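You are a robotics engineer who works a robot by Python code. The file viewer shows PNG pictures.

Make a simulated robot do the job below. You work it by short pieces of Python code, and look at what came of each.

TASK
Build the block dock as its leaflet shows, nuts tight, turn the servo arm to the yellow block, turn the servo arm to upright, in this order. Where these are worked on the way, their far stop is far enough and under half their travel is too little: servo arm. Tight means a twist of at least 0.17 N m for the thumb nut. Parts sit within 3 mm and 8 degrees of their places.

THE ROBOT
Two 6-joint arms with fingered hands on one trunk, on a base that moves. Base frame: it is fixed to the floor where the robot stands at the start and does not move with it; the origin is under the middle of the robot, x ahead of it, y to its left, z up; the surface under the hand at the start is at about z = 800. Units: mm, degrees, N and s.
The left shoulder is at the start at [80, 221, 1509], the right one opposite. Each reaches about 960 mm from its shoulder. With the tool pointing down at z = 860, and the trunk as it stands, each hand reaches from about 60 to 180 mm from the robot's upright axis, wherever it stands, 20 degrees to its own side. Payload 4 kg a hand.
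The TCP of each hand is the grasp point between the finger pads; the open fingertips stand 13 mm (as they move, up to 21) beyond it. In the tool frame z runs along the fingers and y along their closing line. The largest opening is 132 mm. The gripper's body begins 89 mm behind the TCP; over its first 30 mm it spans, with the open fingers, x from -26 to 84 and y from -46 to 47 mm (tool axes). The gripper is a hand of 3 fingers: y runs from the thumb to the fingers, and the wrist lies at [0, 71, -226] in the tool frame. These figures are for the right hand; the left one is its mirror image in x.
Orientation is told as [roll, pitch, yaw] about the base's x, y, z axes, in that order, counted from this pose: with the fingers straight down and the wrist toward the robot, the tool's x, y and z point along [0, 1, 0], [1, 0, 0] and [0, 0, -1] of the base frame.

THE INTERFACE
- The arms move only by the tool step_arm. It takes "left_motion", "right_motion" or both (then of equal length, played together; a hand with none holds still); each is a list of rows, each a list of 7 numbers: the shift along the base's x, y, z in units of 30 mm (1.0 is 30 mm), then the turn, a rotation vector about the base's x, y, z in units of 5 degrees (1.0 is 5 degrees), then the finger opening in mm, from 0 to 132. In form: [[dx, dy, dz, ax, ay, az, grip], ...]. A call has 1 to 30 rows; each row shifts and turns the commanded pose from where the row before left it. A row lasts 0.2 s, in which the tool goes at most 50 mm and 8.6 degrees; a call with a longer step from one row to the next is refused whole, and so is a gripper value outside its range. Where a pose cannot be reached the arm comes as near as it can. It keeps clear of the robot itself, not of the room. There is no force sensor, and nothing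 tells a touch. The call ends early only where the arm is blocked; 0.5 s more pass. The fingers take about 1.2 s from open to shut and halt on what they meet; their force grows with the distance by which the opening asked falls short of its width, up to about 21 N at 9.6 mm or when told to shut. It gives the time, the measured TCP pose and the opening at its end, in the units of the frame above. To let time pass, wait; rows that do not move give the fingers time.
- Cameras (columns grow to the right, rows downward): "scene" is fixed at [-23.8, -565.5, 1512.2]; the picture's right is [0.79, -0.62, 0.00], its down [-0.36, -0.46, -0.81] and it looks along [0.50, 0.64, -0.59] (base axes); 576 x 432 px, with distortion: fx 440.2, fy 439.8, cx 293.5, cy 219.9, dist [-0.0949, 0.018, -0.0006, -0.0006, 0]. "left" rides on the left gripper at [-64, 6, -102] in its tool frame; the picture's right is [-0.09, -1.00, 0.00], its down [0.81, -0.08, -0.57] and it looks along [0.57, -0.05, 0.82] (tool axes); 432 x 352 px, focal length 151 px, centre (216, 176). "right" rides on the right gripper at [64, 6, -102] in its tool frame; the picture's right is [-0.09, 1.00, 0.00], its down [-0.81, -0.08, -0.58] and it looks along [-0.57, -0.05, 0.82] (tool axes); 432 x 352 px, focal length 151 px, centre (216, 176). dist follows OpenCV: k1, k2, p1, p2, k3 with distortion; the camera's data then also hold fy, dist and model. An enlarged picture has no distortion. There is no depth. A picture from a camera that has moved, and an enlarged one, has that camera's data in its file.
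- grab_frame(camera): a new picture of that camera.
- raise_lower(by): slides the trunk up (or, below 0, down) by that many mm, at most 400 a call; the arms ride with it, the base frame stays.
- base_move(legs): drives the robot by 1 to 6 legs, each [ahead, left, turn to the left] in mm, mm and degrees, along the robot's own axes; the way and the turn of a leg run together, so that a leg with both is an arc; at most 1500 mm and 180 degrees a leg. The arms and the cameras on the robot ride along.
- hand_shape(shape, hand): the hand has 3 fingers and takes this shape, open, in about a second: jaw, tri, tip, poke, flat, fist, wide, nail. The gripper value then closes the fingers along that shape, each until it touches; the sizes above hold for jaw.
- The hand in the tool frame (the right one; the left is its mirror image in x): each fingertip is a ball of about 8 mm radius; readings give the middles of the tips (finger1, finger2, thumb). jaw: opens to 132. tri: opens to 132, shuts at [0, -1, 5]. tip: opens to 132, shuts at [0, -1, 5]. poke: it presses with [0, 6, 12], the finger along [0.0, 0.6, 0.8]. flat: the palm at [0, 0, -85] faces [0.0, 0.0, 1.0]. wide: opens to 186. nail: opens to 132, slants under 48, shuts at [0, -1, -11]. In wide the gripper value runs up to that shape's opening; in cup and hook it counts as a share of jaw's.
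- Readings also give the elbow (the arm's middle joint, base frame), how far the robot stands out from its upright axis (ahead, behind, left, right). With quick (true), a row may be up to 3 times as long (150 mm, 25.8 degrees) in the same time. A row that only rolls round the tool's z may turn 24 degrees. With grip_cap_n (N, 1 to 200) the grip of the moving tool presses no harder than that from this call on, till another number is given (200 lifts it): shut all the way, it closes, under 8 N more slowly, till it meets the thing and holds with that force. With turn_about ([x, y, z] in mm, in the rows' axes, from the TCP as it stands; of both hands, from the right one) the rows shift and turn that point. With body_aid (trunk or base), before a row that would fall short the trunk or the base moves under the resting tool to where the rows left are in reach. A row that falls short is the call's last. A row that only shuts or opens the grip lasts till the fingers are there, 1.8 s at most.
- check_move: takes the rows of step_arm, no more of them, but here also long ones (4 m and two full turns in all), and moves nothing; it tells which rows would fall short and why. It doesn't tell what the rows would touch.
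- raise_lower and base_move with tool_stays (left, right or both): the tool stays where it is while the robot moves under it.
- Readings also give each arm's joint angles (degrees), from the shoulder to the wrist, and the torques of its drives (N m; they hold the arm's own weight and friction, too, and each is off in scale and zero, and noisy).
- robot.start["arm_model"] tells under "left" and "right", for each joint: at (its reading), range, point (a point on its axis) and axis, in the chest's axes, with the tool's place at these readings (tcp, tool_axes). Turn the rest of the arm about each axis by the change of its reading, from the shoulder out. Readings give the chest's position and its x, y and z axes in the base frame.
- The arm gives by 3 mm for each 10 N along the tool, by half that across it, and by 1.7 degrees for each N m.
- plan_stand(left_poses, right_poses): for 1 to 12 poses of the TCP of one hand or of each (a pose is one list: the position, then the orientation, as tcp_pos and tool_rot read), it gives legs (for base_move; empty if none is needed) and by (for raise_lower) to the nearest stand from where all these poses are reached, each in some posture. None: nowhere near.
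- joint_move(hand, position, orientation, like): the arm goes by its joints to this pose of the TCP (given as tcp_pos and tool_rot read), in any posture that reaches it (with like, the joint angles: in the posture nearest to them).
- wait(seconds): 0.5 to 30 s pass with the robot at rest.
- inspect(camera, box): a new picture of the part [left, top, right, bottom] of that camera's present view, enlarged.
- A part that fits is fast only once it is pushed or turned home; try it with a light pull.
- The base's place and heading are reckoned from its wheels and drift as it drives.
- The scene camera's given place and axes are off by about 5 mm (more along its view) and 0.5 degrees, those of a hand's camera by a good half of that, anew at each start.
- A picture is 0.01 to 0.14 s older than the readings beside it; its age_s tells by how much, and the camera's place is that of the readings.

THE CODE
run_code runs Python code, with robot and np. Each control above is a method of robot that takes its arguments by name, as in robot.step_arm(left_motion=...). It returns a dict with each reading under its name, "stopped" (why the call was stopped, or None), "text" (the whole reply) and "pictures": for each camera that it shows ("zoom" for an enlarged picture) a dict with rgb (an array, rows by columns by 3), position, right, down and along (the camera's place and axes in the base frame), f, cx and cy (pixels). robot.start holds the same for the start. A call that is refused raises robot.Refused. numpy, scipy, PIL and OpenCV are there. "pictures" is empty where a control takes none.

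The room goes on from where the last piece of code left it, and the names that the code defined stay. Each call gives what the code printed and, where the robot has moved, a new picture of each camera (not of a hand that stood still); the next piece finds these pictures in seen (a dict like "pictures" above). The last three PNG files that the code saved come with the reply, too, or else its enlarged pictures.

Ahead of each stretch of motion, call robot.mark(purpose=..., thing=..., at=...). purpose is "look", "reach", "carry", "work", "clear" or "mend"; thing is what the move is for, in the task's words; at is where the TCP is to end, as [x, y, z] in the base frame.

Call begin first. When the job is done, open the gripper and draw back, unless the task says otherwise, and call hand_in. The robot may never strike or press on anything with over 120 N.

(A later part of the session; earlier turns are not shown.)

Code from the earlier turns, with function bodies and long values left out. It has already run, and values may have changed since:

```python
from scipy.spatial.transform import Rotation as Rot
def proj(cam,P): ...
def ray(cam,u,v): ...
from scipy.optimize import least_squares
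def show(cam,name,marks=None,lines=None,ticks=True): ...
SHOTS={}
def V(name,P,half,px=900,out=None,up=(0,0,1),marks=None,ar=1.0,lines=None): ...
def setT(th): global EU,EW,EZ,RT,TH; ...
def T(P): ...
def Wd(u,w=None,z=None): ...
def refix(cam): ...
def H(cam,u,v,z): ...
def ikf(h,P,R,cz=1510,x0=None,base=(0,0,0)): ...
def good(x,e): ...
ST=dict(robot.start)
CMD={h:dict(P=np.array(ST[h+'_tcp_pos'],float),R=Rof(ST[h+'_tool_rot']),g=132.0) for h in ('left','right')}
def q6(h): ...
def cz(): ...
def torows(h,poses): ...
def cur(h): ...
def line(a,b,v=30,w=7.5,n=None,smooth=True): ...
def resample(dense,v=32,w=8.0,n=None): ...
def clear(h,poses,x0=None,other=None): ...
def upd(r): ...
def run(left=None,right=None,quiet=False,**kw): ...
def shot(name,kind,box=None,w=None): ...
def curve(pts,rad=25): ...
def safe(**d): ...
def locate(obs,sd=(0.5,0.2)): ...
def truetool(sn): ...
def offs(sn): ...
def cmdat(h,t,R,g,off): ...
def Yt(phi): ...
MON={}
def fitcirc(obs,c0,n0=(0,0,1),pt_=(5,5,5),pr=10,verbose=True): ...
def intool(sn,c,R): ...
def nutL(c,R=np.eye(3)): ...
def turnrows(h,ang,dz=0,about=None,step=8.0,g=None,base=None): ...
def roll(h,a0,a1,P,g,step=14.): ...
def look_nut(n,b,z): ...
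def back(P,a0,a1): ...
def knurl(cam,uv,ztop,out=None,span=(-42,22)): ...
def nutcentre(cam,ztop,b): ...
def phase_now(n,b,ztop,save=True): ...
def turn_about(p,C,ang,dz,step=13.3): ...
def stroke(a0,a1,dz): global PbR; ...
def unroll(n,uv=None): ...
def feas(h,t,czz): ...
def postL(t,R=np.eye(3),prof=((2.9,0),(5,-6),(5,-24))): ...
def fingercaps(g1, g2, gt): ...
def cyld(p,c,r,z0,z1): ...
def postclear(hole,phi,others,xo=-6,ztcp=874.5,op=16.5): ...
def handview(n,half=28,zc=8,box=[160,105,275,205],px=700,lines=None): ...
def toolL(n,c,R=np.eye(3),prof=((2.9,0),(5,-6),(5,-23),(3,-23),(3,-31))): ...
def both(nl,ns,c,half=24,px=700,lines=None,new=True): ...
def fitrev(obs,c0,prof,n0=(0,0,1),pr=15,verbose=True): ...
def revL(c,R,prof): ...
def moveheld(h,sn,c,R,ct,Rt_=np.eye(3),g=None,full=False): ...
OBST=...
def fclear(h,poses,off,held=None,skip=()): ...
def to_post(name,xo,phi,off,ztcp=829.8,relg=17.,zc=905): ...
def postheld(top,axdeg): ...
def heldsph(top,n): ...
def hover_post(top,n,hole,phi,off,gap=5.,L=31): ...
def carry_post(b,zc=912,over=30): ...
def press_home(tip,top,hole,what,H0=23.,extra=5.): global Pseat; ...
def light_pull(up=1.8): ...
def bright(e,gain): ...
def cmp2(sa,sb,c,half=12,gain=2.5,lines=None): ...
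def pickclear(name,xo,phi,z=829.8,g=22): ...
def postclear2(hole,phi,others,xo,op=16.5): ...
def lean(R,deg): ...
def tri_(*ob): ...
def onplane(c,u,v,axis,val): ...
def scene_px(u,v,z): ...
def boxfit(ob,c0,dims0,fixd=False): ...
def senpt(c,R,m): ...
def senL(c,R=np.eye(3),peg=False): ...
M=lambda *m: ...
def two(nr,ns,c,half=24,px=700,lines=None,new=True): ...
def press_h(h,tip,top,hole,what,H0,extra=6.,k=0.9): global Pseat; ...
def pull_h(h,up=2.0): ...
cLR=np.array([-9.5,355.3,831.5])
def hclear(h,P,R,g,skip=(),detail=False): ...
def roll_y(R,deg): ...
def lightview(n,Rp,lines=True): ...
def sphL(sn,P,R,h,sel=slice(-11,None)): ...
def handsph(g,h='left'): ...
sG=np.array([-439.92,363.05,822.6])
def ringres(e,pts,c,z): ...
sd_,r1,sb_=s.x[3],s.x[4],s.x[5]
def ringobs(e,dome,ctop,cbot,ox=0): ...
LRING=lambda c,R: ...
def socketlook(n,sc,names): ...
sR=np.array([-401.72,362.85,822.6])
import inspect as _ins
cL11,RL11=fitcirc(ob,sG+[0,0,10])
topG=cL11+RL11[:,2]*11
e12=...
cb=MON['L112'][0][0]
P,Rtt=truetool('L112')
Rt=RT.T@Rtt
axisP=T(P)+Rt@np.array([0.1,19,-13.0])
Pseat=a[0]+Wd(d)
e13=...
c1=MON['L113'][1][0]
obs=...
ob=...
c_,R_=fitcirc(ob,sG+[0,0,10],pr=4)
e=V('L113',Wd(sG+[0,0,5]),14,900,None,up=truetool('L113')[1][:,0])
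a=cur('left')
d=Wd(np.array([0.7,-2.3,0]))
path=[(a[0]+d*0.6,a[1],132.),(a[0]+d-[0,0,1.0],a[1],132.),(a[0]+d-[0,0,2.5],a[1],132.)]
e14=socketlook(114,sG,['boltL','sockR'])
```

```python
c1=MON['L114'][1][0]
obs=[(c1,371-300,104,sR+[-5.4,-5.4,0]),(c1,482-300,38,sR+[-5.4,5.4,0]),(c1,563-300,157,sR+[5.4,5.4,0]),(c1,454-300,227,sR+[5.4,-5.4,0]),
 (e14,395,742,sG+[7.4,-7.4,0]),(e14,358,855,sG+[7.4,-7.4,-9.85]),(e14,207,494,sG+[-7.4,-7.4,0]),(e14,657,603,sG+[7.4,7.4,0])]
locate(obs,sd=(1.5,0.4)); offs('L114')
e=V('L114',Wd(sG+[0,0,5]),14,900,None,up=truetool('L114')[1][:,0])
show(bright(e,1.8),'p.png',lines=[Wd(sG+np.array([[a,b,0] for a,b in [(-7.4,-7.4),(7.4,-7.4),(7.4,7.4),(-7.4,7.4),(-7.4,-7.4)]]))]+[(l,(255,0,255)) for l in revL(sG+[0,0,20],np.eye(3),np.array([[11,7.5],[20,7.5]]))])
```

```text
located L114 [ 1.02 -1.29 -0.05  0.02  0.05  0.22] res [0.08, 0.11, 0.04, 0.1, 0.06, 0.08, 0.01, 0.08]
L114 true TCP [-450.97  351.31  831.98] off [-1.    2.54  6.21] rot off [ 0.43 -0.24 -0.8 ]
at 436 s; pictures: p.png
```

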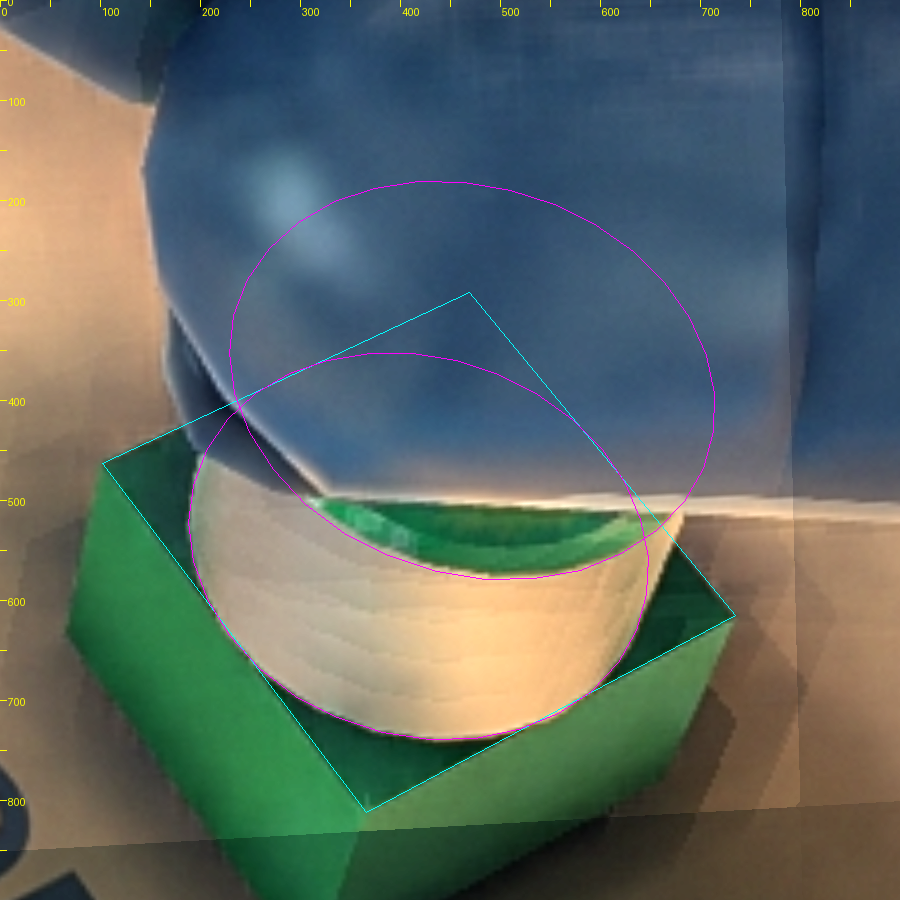

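```python
OBST['green']=(sG,7.5,812,842.6)
for phi in (-10,0,6,12,20,30):
    for ry in (0,2,4):
        for ln in (0,3):
            R=lean(roll_y(Yt(phi),ry),ln); Rt=RT.T@R
            P=sR+[0,0,10.5]-Rt@np.array([0,2.3,4.8])
            cs=[hclear('left',P+[0,0,dz],R,g,skip=('plate',)) for dz,g in ((0,5),(0,24),(15,5),(30,24),(60,5))]
            x,e=ikf('left',Wd(P),R,cz(),q6('left')); x2,e2=ikf('left',Wd(P+[0,0,30]),R,cz(),q6('left'))
            Pk=np.array([-9.5,355.3,822])-Rt@np.array([0,2.3,4.8])
            x3,e3=ikf('left',Wd(Pk),R,cz(),q6('left'));x4,e4=ikf('left',Wd(Pk+[0,0,30]),R,cz(),q6('left'))
            print(phi,ry,ln,min(cs),good(x,e),good(x2,e2),good(x3,e3),good(x4,e4),x2.round(0)[4],x4.round(0)[4])
```

```text
-10 0 0 (-1.7, 'deck') True True True True -108.0 -105.0
-10 0 3 (-1.5, 'deck') True True True True -106.0 -104.0
-10 2 0 (-2.3, 'deck') True True True True -107.0 -105.0
-10 2 3 (-2.2, 'deck') True True True True -106.0 -104.0
-10 4 0 (-3.0, 'deck') True True True True -107.0 -104.0
-10 4 3 (-2.9, 'deck') True True True True -106.0 -104.0
0 0 0 (5.4, 'deck') True True True True -110.0 -103.0
0 0 3 (5.4, 'deck') True True True True -108.0 -103.0
0 2 0 (4.8, 'deck') True True True True -110.0 -103.0
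0 2 3 (4.7, 'deck') True True True True -108.0 -103.0
0 4 0 (4.1, 'deck') True True True True -109.0 -103.0
0 4 3 (4.0, 'deck') True True True True -108.0 -103.0
6 0 0 (8.4, 'deck') True True True True -111.0 -102.0
6 0 3 (8.5, 'deck') True True True True -109.0 -101.0
6 2 0 (8.1, 'deck') True True True True -110.0 -102.0
6 2 3 (8.1, 'deck') True True True True -109.0 -101.0
6 4 0 (7.6, 'deck') True True True True -110.0 -102.0
6 4 3 (7.4, 'deck') True True True True -109.0 -101.0
12 0 0 (3.0, 'fork') True True True True -111.0 -101.0
12 0 3 (5.5, 'fork') True True True True -110.0 -100.0
12 2 0 (9.7, 'green') True True True True -111.0 -101.0
12 2 3 (9.7, 'green') True True True True -110.0 -100.0
12 4 0 (9.7, 'green') True True True True -111.0 -101.0
12 4 3 (9.8, 'green') True True True True -110.0 -100.0
20 0 0 (-6.2, 'fork') True True True True -112.0 -99.0
20 0 3 (-2.1, 'fork') True True True True -110.0 -97.0
20 2 0 (1.4, 'fork') True True True True -112.0 -99.0
20 2 3 (5.6, 'fork') True True True True -110.0 -98.0
20 4 0 (7.7, 'green') True True True True -112.0 -99.0
20 4 3 (7.8, 'green') True True True True -110.0 -98.0
30 0 0 (-17.1, 'fork') True True True True -112.0 -95.0
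30 0 3 (-11.0, 'fork') True True True True -110.0 -94.0
30 2 0 (-10.1, 'fork') True True True True -112.0 -95.0
30 2 3 (-3.9, 'fork') True True True True -110.0 -94.0
30 4 0 (-3.1, 'fork') True True True True -112.0 -96.0
30 4 3 (3.2, 'fork') True True True True -110.0 -95.0
at 436 s; pictures: none, as the robot has not moved
```

```python
Rr=lean(roll_y(Yt(9),1),2); RtR=RT.T@Rr
P=sR+[0,0,10.5]-RtR@np.array([0,2.3,4.8])
print([hclear('left',P+[0,0,dz],Rr,g,skip=('plate',)) for dz,g in ((0,5),(0,24),(15,5),(30,24),(60,5))])
PkR=np.array([-9.5,355.3,821.5])-RtR@np.array([0,2.3,4.8]); print(PkR)
a=cur('left'); offL=np.array([-0.3,-0.5,-0.3])
R0=a[1]
pts=[a,cmdat('left',[-449.6,349.5,850],R0,132,offL),cmdat('left',[-440,340,893],R0,132,offL),
     cmdat('left',[-330,325,903],lean(Yt(-22),9),132,offL),cmdat('left',[-120,335,897],lean(Yt(0),6),132,offL),cmdat('left',PkR+[0,0,42],Rr,132,offL)]
path=resample(curve(pts,rad=[8,25,50,50]),v=40)
print(len(path)); xs=clear('left',path)
for p in path: print(T(p[0]).round(0),hclear('left',T(p[0])+offL,p[1],30,skip=('green','lr')),hclear('left',T(p[0])+offL,p[1],80,skip=('green','lr')))
print(safe(left=path))
```

```text
[(10.2, 'deck'), (11.7, 'deck'), (9.4, 'deck'), (12.5, 'deck'), (29.1, 'fork')]
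[ -9.03290824 352.87712313 826.21608873]
15
left 15 rows {'servo': -11, 'leaf': 206, 'low': 819, 'arm': 66} end q [ -47.   18.   54.   22. -103.   37.] BAD [(6, [-14.0, -2.0, 86.0, -12.0, -114.0, -23.0], np.float64(0.0)), (7, [-20.0, -1.0, 85.0, -6.0, -116.0, -12.0], np.float64(0.0)), (8, [-26.0, -0.0, 84.0, -1.0, -117.0, -2.0], np.float64(0.0))]
[-450.  349.  839.] (12.1, 'house') (12.5, 'fork')
[-446.  346.  867.] (15.4, 'fork') (15.4, 'fork')
[-424.  338.  894.] (33.7, 'fork') (28.6, 'nutL')
[-387.  333.  898.] (31.3, 'P_h2') (20.7, 'P_h2')
[-349.  329.  901.] (25.8, 'S_sm') (18.5, 'P_h2')
[-311.  327.  902.] (19.9, 'S_sm') (21.0, 'S_sm')
[-273.  328.  902.] (25.2, 'S_sm') (18.7, 'P_h4')
[-235.  330.  901.] (35.2, 'deck') (29.7, 'nutR')
[-197.  332.  900.] (43.3, 'deck') (44.4, 'nutR')
[-160.  334.  898.] (69.2, 'deck') (71.2, 'nutR')
[-122.  337.  895.] (100.3, 'deck') (100.7, 'nutR')
[-85. 341. 888.] (128.7, 'plate') (128.8, 'plate')
[-49. 347. 879.] (155.8, 'plate') (154.1, 'plate')
[-21. 351. 872.] (176.9, 'plate') (174.0, 'plate')
[ -9. 353. 869.] (187.0, 'plate') (183.6, 'plate')
left hand would fall short: row 9 (row 9: joint 5 at its end (1 is at the shoulder); short by 28.0 mm and 3.0 degrees; another posture of the arm reaches the last pose; with body_aid the robot looks for a place from which the rows are in reach)
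left fingertips at the last pose, as now bent (base frame): [[347.0, -122.0, 890.0], [352.0, -98.0, 890.0], [362.0, -113.0, 884.0]]
False
at 436 s; pictures: scene
```

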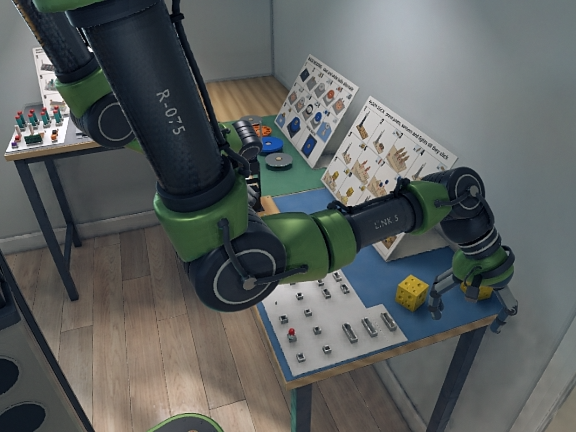

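```python
pts=[a,cmdat('left',[-449.6,349.5,850],R0,132,offL),cmdat('left',[-440,340,890],R0,132,offL),
     cmdat('left',[-330,330,897],lean(Yt(-24),14),132,offL),cmdat('left',[-140,345,888],lean(Yt(-3),14),132,offL),cmdat('left',PkR+[0,0,42],Rr,132,offL)]
path=resample(curve(pts,rad=[8,25,50,50]),v=40)
print(len(path)); xs=clear('left',path); print([round(x[4]) for x in xs])
print(min(hclear('left',T(p[0])+offL,p[1],g,skip=('green','lr')) for p in path for g in (30,80)))
ok=safe(left=path); print(ok)
```

```text
15
left 15 rows {'servo': -11, 'leaf': 206, 'low': 819, 'arm': 66} end q [ -47.   18.   54.   22. -103.   37.]  []
[-86, -91, -97, -101, -104, -106, -108, -109, -109, -109, -109, -108, -107, -105, -103]
(12.1, 'house')
True
at 436 s; pictures: scene
```

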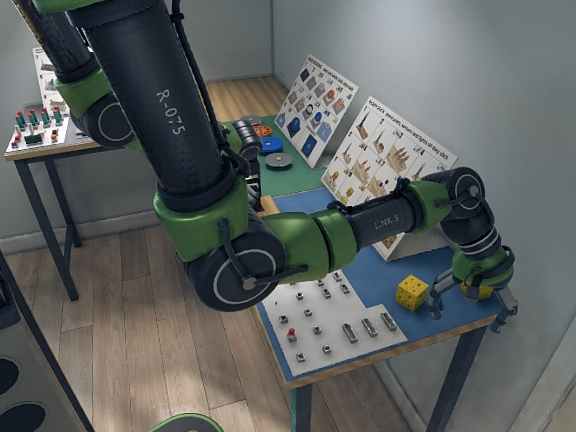

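```python
robot.mark(purpose='reach',thing='red light',at=Wd(PkR).round(0).tolist())
run(left=path)
r=upd(robot.hand_shape(shape='jaw',hand='left')); CMD['left']['g']=132.
print(ST['left_fingertips'])
shot('L115','left'); P,Rt=truetool('L115')
e15=V('L115',Wd(np.array([-9.5,355.3,818])),20,900,None,up=Rt[:,0]); show(bright(e15,1.2),'p.png',lines=revL(cLR,np.eye(3),np.array([[11-sd_,r1],[11,7.5],[20,7.5]])))
```

```text
left T [ -9.44 353.32 867.69] err [-0.71 -0.06 -0.82] [-0.07 -0.06 -0.73] rot [0.9, -2.0, -10.8] gap 0.0 cz 1582.4 t 440.0
[[-11.8, 68.0, 6.4], [12.0, 68.4, 6.5], [0.4, -68.6, 7.6]]
at 441 s; pictures: scene, left, p.png
```

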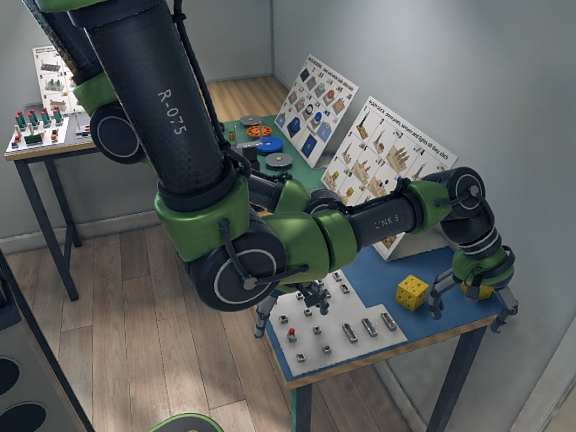

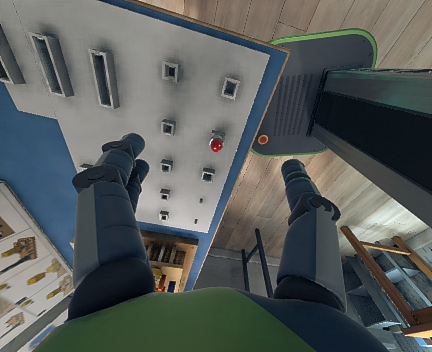

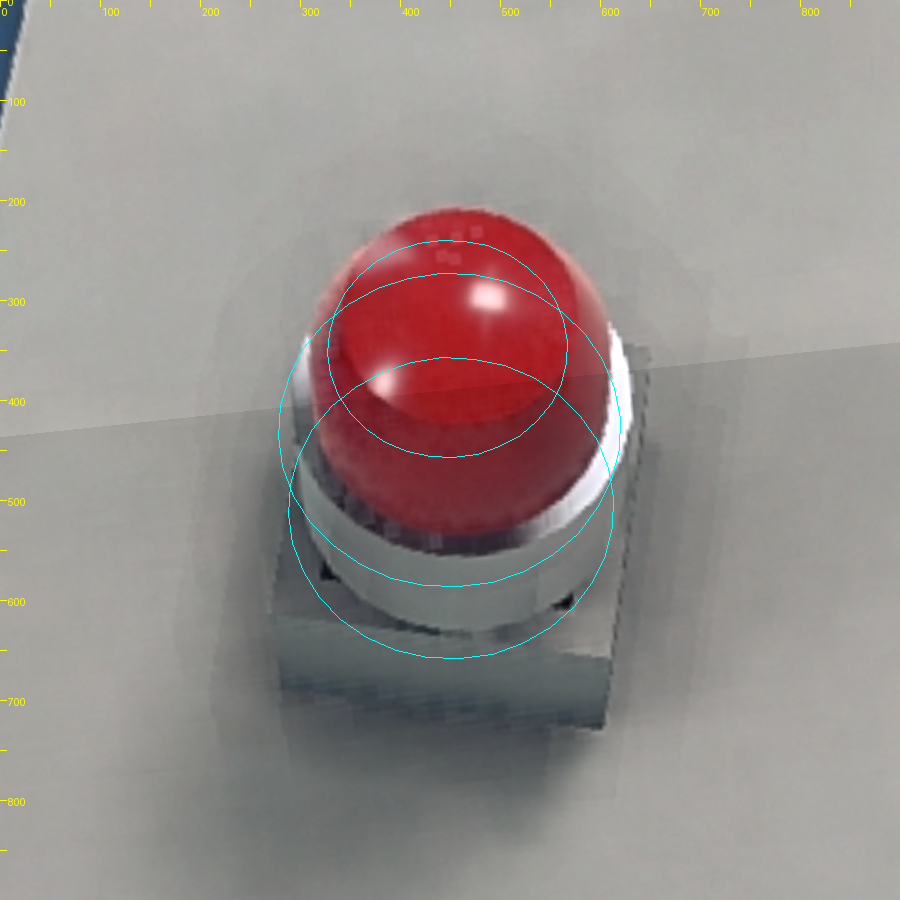

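```python
ob=ringobs(e15,[(342,320),(578,310),(460,425),(460,208),(380,398),(545,393),(385,232),(540,235)],[(292,400),(310,334),(315,480),(380,540),(460,556),(540,535),(605,478),(632,395),(612,325)],[(345,580),(400,618),(465,629),(540,608),(590,567)])
c_,R_=fitcirc(ob,cLR-[0,0,11],pr=1.0)
P,Rt=truetool('L115'); print(T(P),T(cur('left')[0]))
# same with the height held
c2,R2=fitcirc(ob,cLR-[0,0,11],pr=1.0,pt_=(5,5,0.5))
show(bright(e15,1.2),'p.png',lines=revL(c2+R2[:,2]*11,R2,np.array([[11-sd_,r1],[11,7.5],[20,7.5]])))
```

```text
centre [-11.15 355.57 820.26] tilt [-0.  0.] sd [0.19 0.04 0.46 0.28 0.27] rms 0.86
[ -9.26182233 353.57964488 867.99250747] [ -8.73290824 353.37712313 868.51608873]
centre [-11.11 355.58 820.37] tilt [-0.1  0. ] sd [0.14 0.04 0.34 0.28 0.25] rms 0.86
at 441 s; pictures: p.png
```

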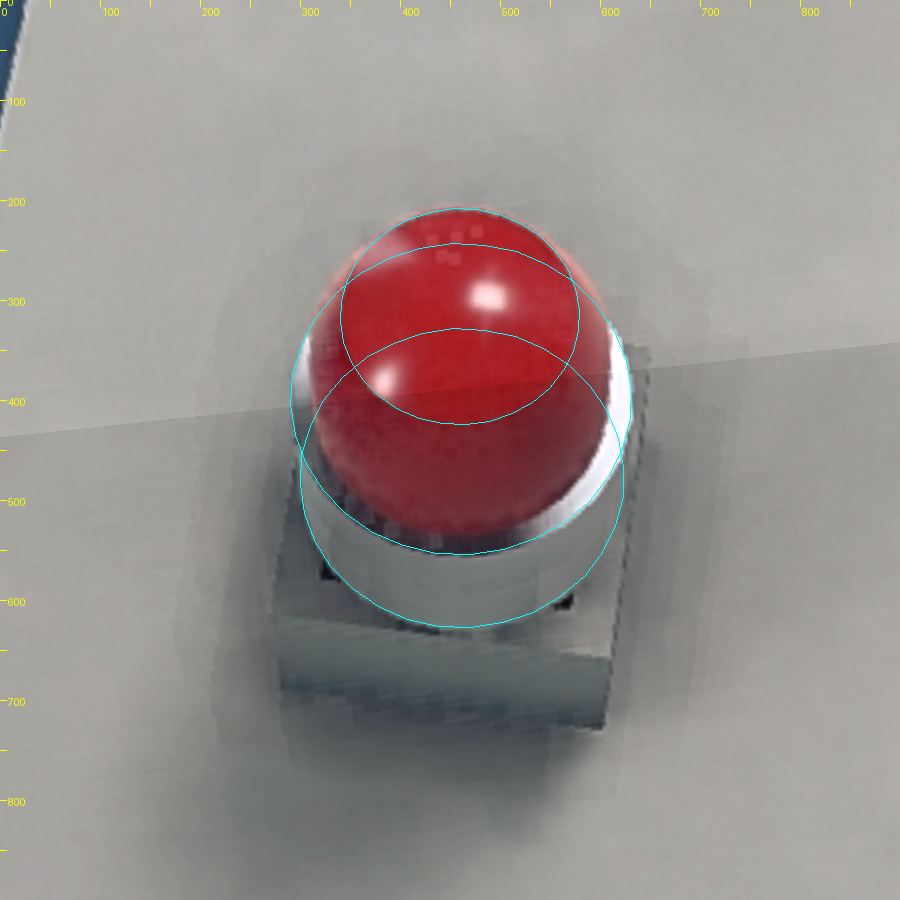

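```python
P,Rt=truetool('L115'); a=cur('left')
want=Wd(c2)-Rt@np.array([0,3.0,6.0])
tgt=(a[0]+want-P,a[1],26.)
print(T(tgt[0]))
path=[(a[0]+(tgt[0]-a[0])*np.array([fx,fx,fz]),a[1],g) for fx,fz,g in ((0.3,0.08,108),(0.7,0.25,84),(1,0.48,62),(1,0.72,44),(1,0.9,32),(1,1,26))]
if safe(left=path):
    run(left=path)
    shot('L116','left',[160,105,275,205]); P,Rt=truetool('L116')
    e16=V('L116',Wd(c2),18,900,None,up=Rt[:,0]); show(bright(e16,1.2),'p.png',lines=revL(c2+[0,0,11],np.eye(3),np.array([[11-sd_,r1],[11,7.5],[20,7.5]])))
```

```text
[-10.02956896 352.22299375 826.78899884]
left T [-12.   352.82 826.84] err [-1.97  0.6   0.05] [ 0.02 -0.09 -0.85] rot [0.9, -2.0, -10.8] gap 33.2 cz 1582.4 t 442.8
at 443 s; pictures: scene, left, p.png
```

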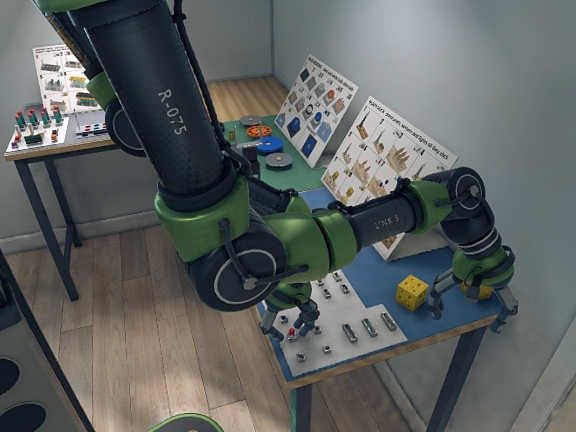

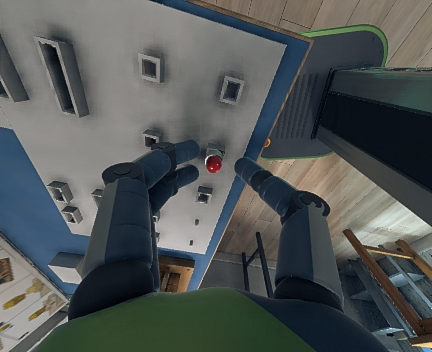

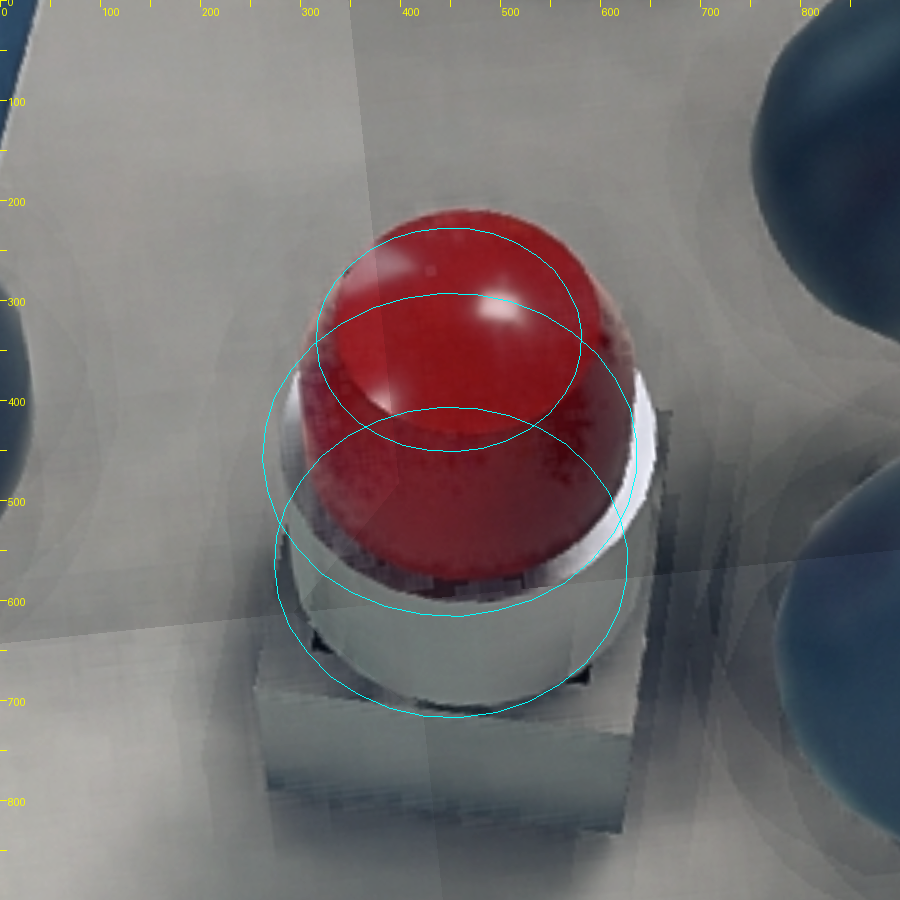

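```python
ob=ringobs(e16,[(335,325),(601,318),(468,433),(468,209),(385,410),(560,400),(385,232),(552,234)],[(281,440),(299,372),(305,520),(375,580),(465,601),(555,581),(628,515),(657,435),(637,370)],[(335,652),(400,692),(468,704),(545,688),(600,648)])
c3,R3=fitcirc(ob,c2,pr=1.0)
intool('L116',c3,R3); print(ST['left_fingertips'])
```

```text
centre [-11.56 356.21 821.03] tilt [ 0.1 -0.4] sd [0.16 0.04 0.3  0.28 0.26] rms 0.74
in tool [-0.93  2.97  5.9 ] axis [1.3 2. ]
[[-12.5, 24.6, 4.8], [12.7, 24.5, 4.6], [0.7, -26.5, 3.8]]
at 443 s; pictures: none, as the robot has not moved
```

```python
a=cur('left'); P1=a[0]+a[1][:,0]*(-0.9)
run(left=[(P1,a[1],18.),(P1,a[1],0.)],grip_cap_n=12)
print(ST['left_fingertips'])
shot('L117','left',[160,105,275,205]); P,Rt=truetool('L117')
e17=V('L117',Wd(c3),18,900,None,up=Rt[:,0]); show(bright(e17,1.3),'p.png',lines=revL(c3+[0,0,11],np.eye(3),np.array([[11-sd_,r1],[11,7.5],[20,7.5]])))
```

```text
left T [-10.08 352.72 827.12] err [-0.94  0.35  0.35] [ 0.07 -0.19 -0.8 ] rot [0.9, -2.0, -10.8] gap 6.6 cz 1582.4 t 445.2
[[-12.8, 11.6, 5.7], [11.1, 8.9, 5.0], [-0.1, -9.2, 2.8]]
at 445 s; pictures: scene, left, p.png
```

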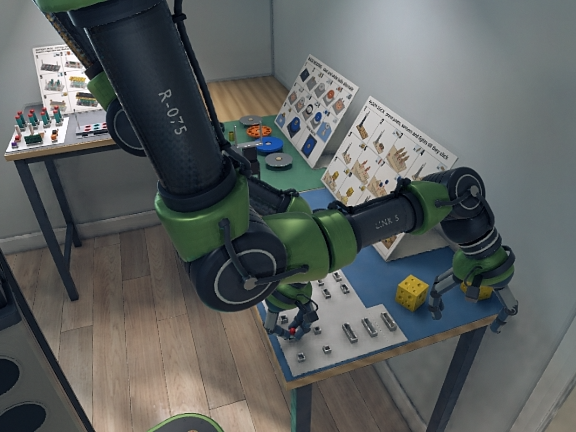

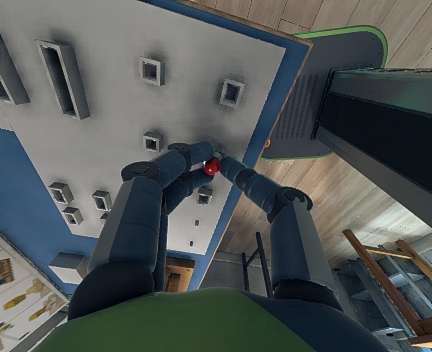

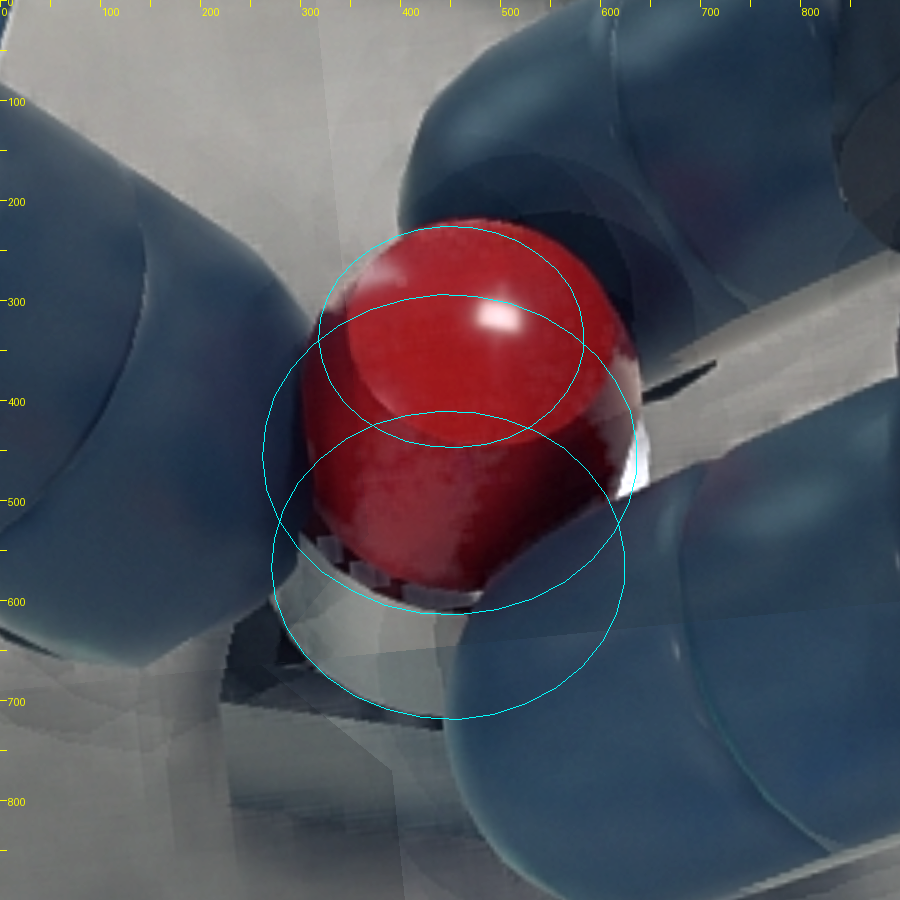

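```python
ob=ringobs(e17,[(346,330),(612,335),(480,445),(478,219),(395,415),(570,413),(395,240),(565,247)],[(300,535),(350,580),(400,602),(450,612),(650,460),(645,425)],[(275,605),(300,660),(350,698),(400,714),(440,718)])
c4,R4=fitcirc(ob,c3,pr=10)
intool('L117',c4,R4)
show(bright(e17,1.3),'p.png',lines=revL(c4+R4[:,2]*11,R4,np.array([[11-sd_,r1],[11,7.5],[20,7.5]])))
```

```text
centre [-10.69 356.73 822.82] tilt [-4. -1.] sd [0.18 0.04 0.33 0.38 0.35] rms 1.02
in tool [-0.02  3.91  4.45] axis [1.2 6.1]
at 445 s; pictures: p.png
```

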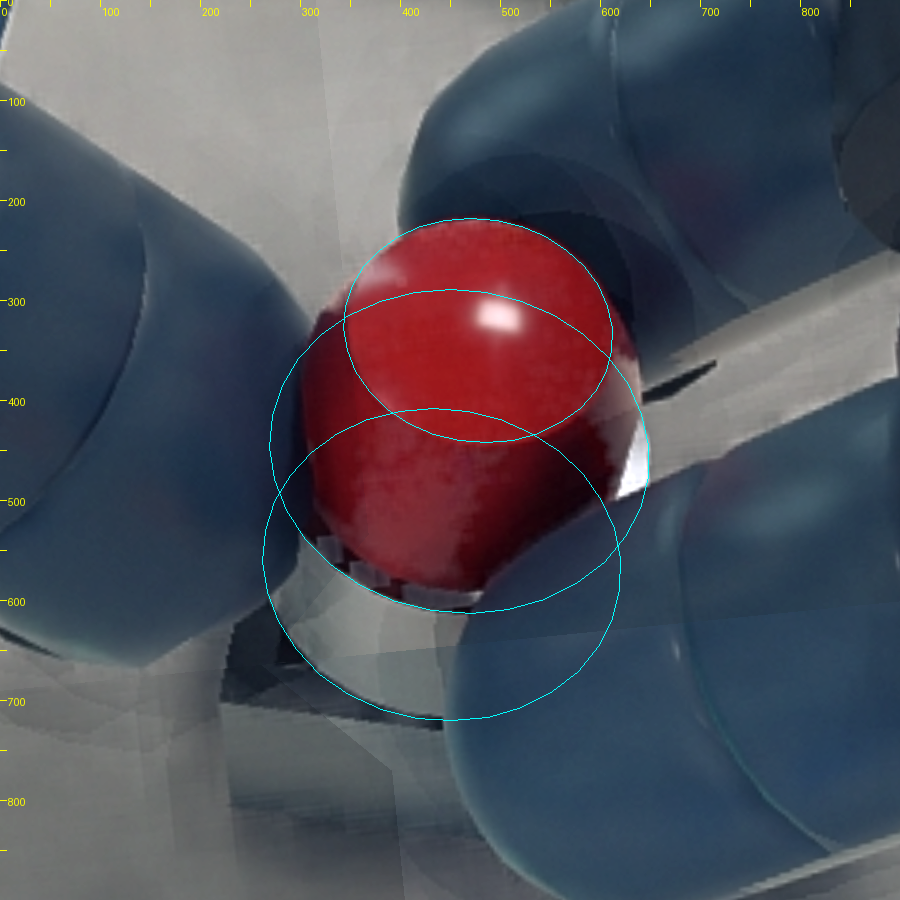

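```python
shot('S84','scene',[385,262,505,322],w=60)
ec=V('S84',Wd(np.array([-20,638,823.])),55,900,None); show(bright(ec,1.1),'p.png')
shot('R25','right')
P,Rt=truetool('R25'); er=V('R25',Wd(np.array([-20,638,823.])),55,900,None); show(bright(er,1.1),'n.png')
print(T(P))
```

```text
[166.56575415 610.30913329 952.86427122]
at 445 s; pictures: p.png, n.png
```

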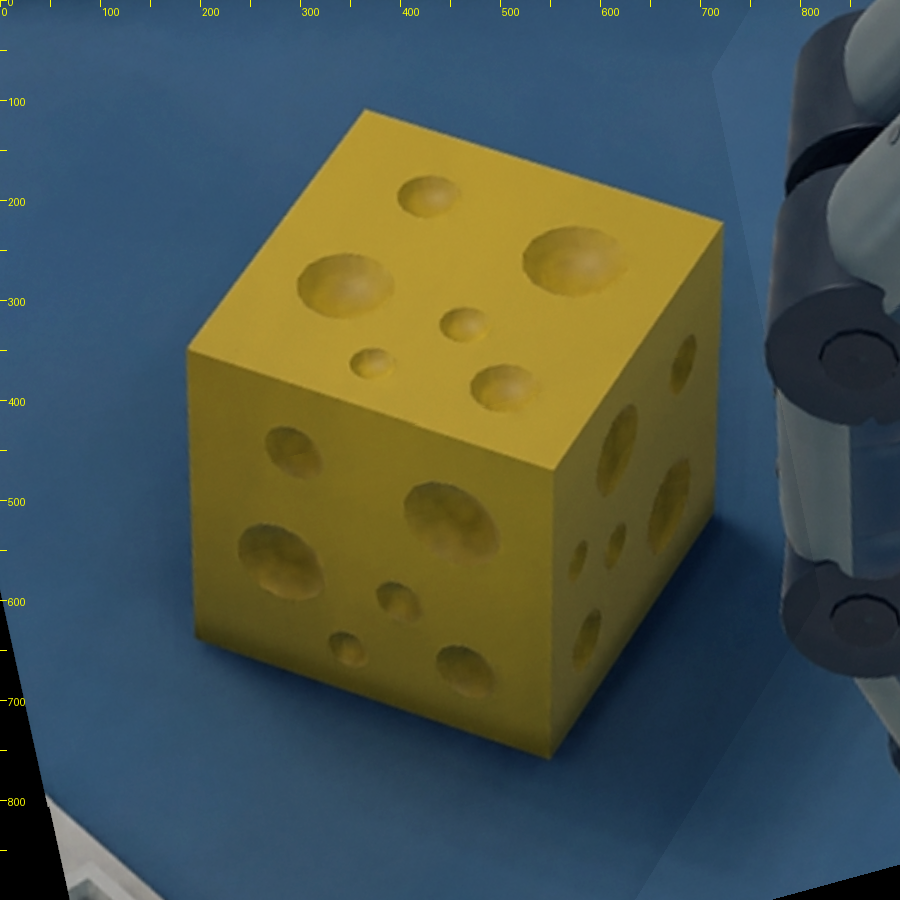

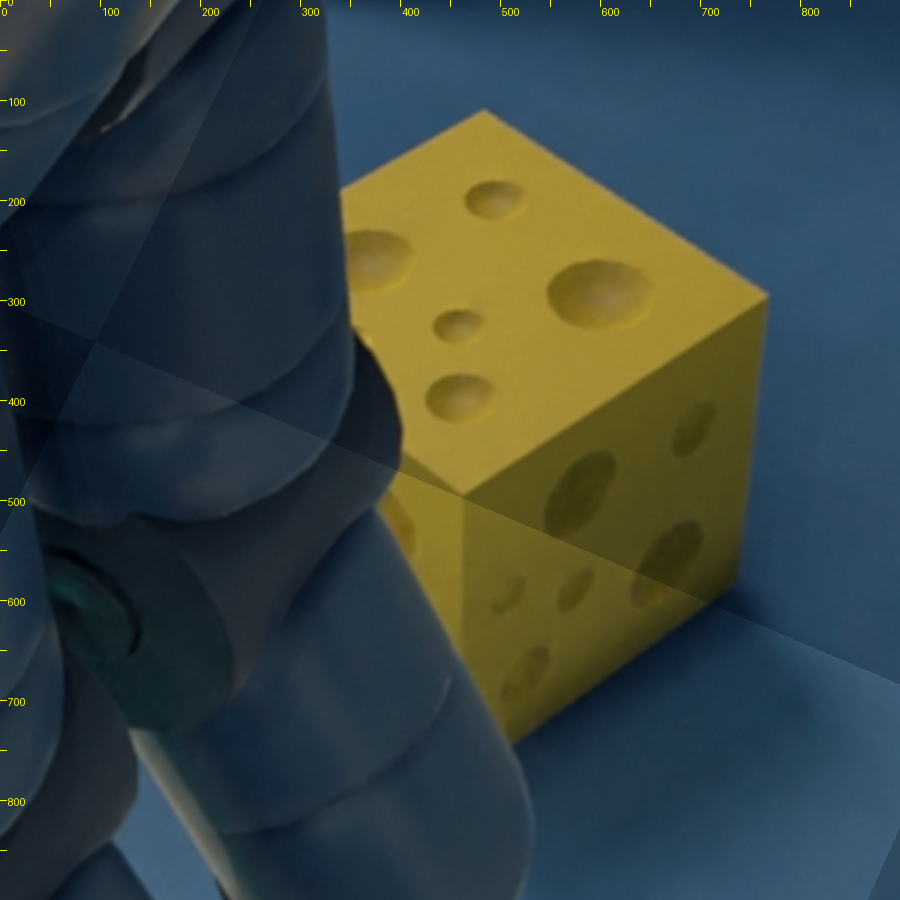

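```python
def cubefit(ob,c0,yaw0,s0=25.,fixs=False,zt=None,tilt=False):
    rs=[(T(refix(c)['position']),T(ray(refix(c),u,v)),np.array(m,float),0.25 if SHOTS[c['shot']]['kind']=='scene' else 0.2) for c,u,v,m in ob]
    def pose(x): return c0+x[:3],Rot.from_euler('xyz',[x[5],x[6],yaw0+x[3]],degrees=True).as_matrix(),s0+x[4]
    def f(x):
        c,R,s=pose(x)
        out=np.concatenate([np.cross(c+R@m*s-p,d/np.linalg.norm(d))/w for p,d,m,w in rs])
        return np.r_[out,x[:3]/30,x[3]/30,x[4]/(0.001 if fixs else 3),x[5:]/(10 if tilt else 0.01),[] if zt is None else [(c[2]-s-zt[0])/zt[1]]]
    r=least_squares(f,np.zeros(7),loss='soft_l1',f_scale=2); c,R,s=pose(r.x); sd=np.sqrt(np.diag(np.linalg.pinv(r.jac.T@r.jac)))
    print('centre',c.round(2),'yaw',round(yaw0+r.x[3],2),'tilt',r.x[5:].round(2),'half',round(s,2),'sd',sd.round(2),'res',[round(float(np.linalg.norm(r.fun[3*i:3*i+3])*rs[i][3]),2) for i in range(len(rs))])
    return c,R,s
def cubeL(c,R,s):
    k=np.array([[-1,-1],[1,-1],[1,1],[-1,1],[-1,-1]])
    L=[np.c_[k,np.full(5,z)] for z in (-1,1)]+[np.array([[a,b,-1],[a,b,1]]) for a,b in k[:4]]
    return [Wd(c+(l*s)@R.T) for l in L]
R22=Rot.from_euler('z',22,degrees=True).as_matrix(); c0=np.array([-20,638,823.5])
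for m in [(a,b,z) for z in (1,-1) for a in (-1,1) for b in (-1,1)]:
    p=Wd(c0+R22@np.array(m)*25); print(m,proj(ec,[p])[0].round(0),proj(er,[p])[0].round(0))
```

```text
(-1, -1, 1) [167. 354.] [147. 276.]
(-1, 1, 1) [365. 111.] [472. 107.]
(1, -1, 1) [539. 489.] [424. 509.]
(1, 1, 1) [729. 237.] [757. 308.]
(-1, -1, -1) [176. 653.] [177. 571.]
(-1, 1, -1) [368. 408.] [470. 400.]
(1, -1, -1) [536. 788.] [427. 803.]
(1, 1, -1) [720. 535.] [726. 603.]
at 445 s; pictures: none, as the robot has not moved
```

```python
obS=[(ec,187,348,(-1,-1,1)),(ec,365,109,(-1,1,1)),(ec,554,470,(1,-1,1)),(ec,724,223,(1,1,1)),(ec,195,638,(-1,-1,-1)),(ec,549,761,(1,-1,-1)),(ec,715,514,(1,1,-1))]
obR=[(er,485,109,(-1,1,1)),(er,463,495,(1,-1,1)),(er,769,295,(1,1,1)),(er,737,582,(1,1,-1))]
cC1,RC1,sC=cubefit(obS,c0,22,zt=(798.6,0.3))
cubefit(obS+obR,c0,22,zt=(798.6,0.5)); cubefit(obR,c0,22,zt=(798.6,0.5))
print([k for k in SHOTS if k.startswith('S')][-5:], len(SHOTS))
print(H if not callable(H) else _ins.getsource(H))
```

```text
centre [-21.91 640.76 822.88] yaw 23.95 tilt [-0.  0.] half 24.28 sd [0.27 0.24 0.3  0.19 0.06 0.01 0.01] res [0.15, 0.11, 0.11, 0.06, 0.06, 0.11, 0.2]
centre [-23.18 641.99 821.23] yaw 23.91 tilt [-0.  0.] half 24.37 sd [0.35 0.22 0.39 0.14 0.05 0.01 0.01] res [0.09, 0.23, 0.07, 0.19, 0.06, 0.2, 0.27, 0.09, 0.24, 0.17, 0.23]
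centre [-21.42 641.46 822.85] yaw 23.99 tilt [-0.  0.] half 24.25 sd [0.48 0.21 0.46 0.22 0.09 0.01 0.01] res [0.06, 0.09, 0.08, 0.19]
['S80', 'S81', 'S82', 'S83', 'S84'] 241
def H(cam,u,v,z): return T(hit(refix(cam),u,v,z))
at 445 s; pictures: none, as the robot has not moved
```

```python
cC1=np.array([-21.8,641.0,822.9]); sC=24.27
offR=np.array([1,-3,2.])
a=cur('left'); RL_=lean(roll_y(Yt(9),1.2),6.1); RtL=RT.T@RL_
Pabove=sR+[0,0,9+9+8]-RtL@np.array([0,3.9,4.45]); print(Pabove)
offL=np.array([-0.3,-0.5,-0.3])
p0=T(a[0])
pts=[a,(a[0]+[0,0,22],a[1],0.),cmdat('left',[-40,350,866],lean(Yt(8),7),0,offL),cmdat('left',[-160,338,876],lean(Yt(8),13),0,offL),cmdat('left',[-330,335,880],lean(Yt(8),13),0,offL),
     cmdat('left',[Pabove[0]+2,352,876],lean(roll_y(Yt(9),1.2),8),0,offL),cmdat('left',Pabove,RL_,0,offL)]
pl=[(a[0]+[0,0,z],a[1],0.) for z in (3,9)]
pts[0]=pl[-1]
pl+=resample(curve(pts,rad=[8,30,50,40,18]),v=34)
n=len(pl); print(n)
b=cur('right'); Rc1=Yt(114); PcA=cC1+[0,0,sC+40]
pr=[b]*5+resample(curve([b,cmdat('right',[40,632,935],Yt(120),78,offR),cmdat('right',PcA,Rc1,76,offR)],rad=60),n=n-5)
xl=clear('left',pl); xr=clear('right',pr,other=(pl,xl)); xl=clear('left',pl,other=(pr,xr)); print([round(x[4]) for x in xl])
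print(min(hclear('left',T(p[0])+offL,p[1],5,skip=('lr',)) for p in pl))
for p in pl[-8:]: print(T(p[0]).round(0),hclear('left',T(p[0])+offL,p[1],5,skip=('lr',)))
print(robot.check_move(left_motion=torows('left',pl),right_motion=torows('right',pr))['text'])
```

```text
[-400.95643309  358.56591083  852.60949443]
17
left 17 rows {'servo': 6, 'leaf': 251, 'low': 816, 'arm': 80} end q [   4.   13.   59.   -9. -105.  -13.]  []
right 17 rows {'servo': 360, 'leaf': 78, 'low': 871, 'arm': 82} end q [-11.  38.  23. -42. -72. -66.]  []
left 17 rows {'servo': 6, 'leaf': 251, 'low': 816, 'arm': 82} end q [   4.   13.   59.   -9. -105.  -13.]  []
[-94, -96, -99, -102, -104, -105, -106, -106, -107, -107, -108, -108, -108, -108, -109, -107, -105]
(1.3, 'S_sm')
[-222.  337.  878.] (14.9, 'deck')
[-255.  337.  879.] (14.3, 'deck')
[-287.  336.  879.] (3.0, 'S_sm')
[-319.  337.  880.] (1.3, 'S_sm')
[-351.  341.  879.] (10.0, 'P_h2')
[-383.  349.  877.] (10.1, 'deck')
[-399.  356.  864.] (8.4, 'deck')
[-401.  359.  853.] (9.1, 'deck')
every row is in reach
left fingertips at the last pose, as now bent (base frame): [[478.0, 248.0, 848.0], [481.0, 272.0, 848.0], [461.0, 263.0, 848.0]]
right fingertips at the last pose, as now bent (base frame): [[596.0, -142.0, 882.0], [620.0, -141.0, 881.0], [616.0, -237.0, 885.0]]
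at 445 s; pictures: scene
```

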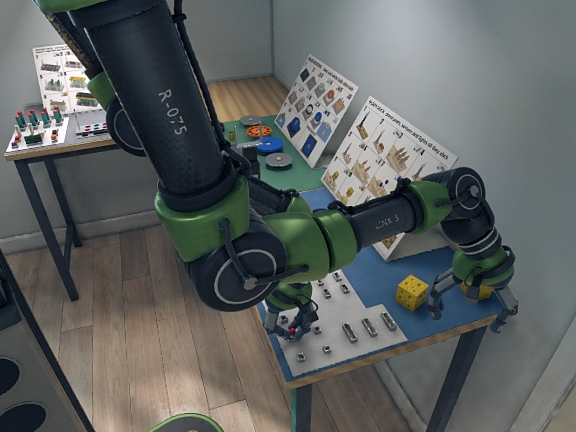

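```python
pl=[(a[0]+[0,0,z],a[1],0.) for z in (3,9)]
pts=[pl[-1],(a[0]+[0,0,24],a[1],0.),cmdat('left',[-45,348,870],lean(Yt(8),7),0,offL),cmdat('left',[-170,330,892],lean(Yt(8),15),0,offL),cmdat('left',[-335,328,897],lean(Yt(8),15),0,offL),
     cmdat('left',[Pabove[0]-1,350,886],lean(roll_y(Yt(9),1.2),9),0,offL),cmdat('left',Pabove,RL_,0,offL)]
pl+=resample(curve(pts,rad=[8,30,50,40,18]),v=34)
n=len(pl); print(n)
pr=[b]*5+resample(curve([b,cmdat('right',[40,632,935],Yt(120),78,offR),cmdat('right',PcA,Rc1,76,offR)],rad=60),n=n-5)
xl=clear('left',pl); xr=clear('right',pr,other=(pl,xl)); print([round(x[4]) for x in xl])
dense=[q for p0_,p1_ in zip(pl[:-1],pl[1:]) for q in line(p0_,p1_,n=4,smooth=False)]
print(min(hclear('left',T(p[0])+offL,p[1],5,skip=('lr',)) for p in dense))
for p in pl[-8:]: print(T(p[0]).round(0),hclear('left',T(p[0])+offL,p[1],5,skip=('lr',)))
t=robot.check_move(left_motion=torows('left',pl),right_motion=torows('right',pr))['text']; print(t[:200])
```

```text
18
left 18 rows {'servo': 6, 'leaf': 251, 'low': 816, 'arm': 79} end q [   4.   13.   59.   -9. -105.  -13.]  []
right 18 rows {'servo': 360, 'leaf': 78, 'low': 871, 'arm': 82} end q [-11.  38.  23. -42. -72. -66.]  []
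[-94, -96, -99, -102, -105, -106, -107, -107, -108, -108, -109, -109, -109, -109, -110, -110, -107, -105]
(9.1, 'deck')
[-243.  330.  895.] (32.3, 'deck')
[-274.  329.  895.] (23.4, 'S_sm')
[-305.  329.  896.] (20.4, 'S_sm')
[-337.  332.  895.] (22.5, 'S_sm')
[-367.  339.  892.] (26.2, 'deck')
[-396.  349.  884.] (20.1, 'deck')
[-401.  356.  864.] (9.9, 'deck')
[-401.  359.  853.] (9.1, 'deck')
every row is in reach
left fingertips at the last pose, as now bent (base frame): [[478.0, 248.0, 848.0], [481.0, 272.0, 848.0], [461.0, 263.0, 848.0]]
right fingertips at the last pose, as now bent (
at 445 s; pictures: scene
```

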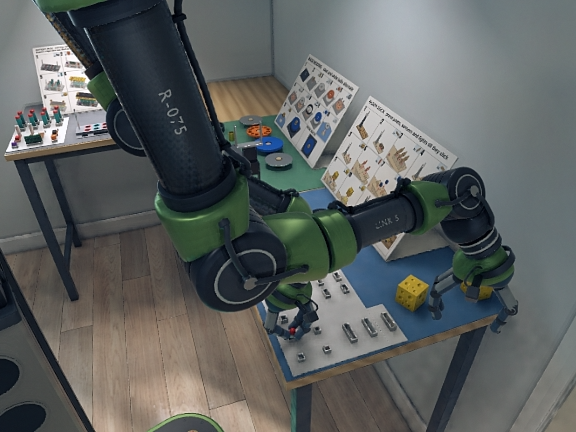

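```python
robot.mark(purpose='carry',thing='red light',at=Wd(Pabove-[0,0,17]).round(0).tolist())
run(left=pl,right=pr)
print(ST['left_fingertips'])
e18=socketlook(118,sR+[0,0,6],['boltL','sockG'])
```

```text
left T [-400.63  360.71  850.52] err [ 0.03  1.65 -2.39] [-0.14 -0.05 -0.78] rot [1.1, -5.9, -10.9] gap 6.1 cz 1581.7 t 450.1
right T [-22.55 639.65 887.61] err [ 0.25 -4.35  2.44] [ 0.22 -1.47 -0.46] rot [0.3, 1.3, 94.6] gap 77.9 cz 1581.7 t 450.1
[[-12.8, 11.6, 5.7], [11.1, 8.9, 5.0], [0.4, -10.2, 4.5]]
at 450 s; pictures: scene, right, left, p.png, m.png
```

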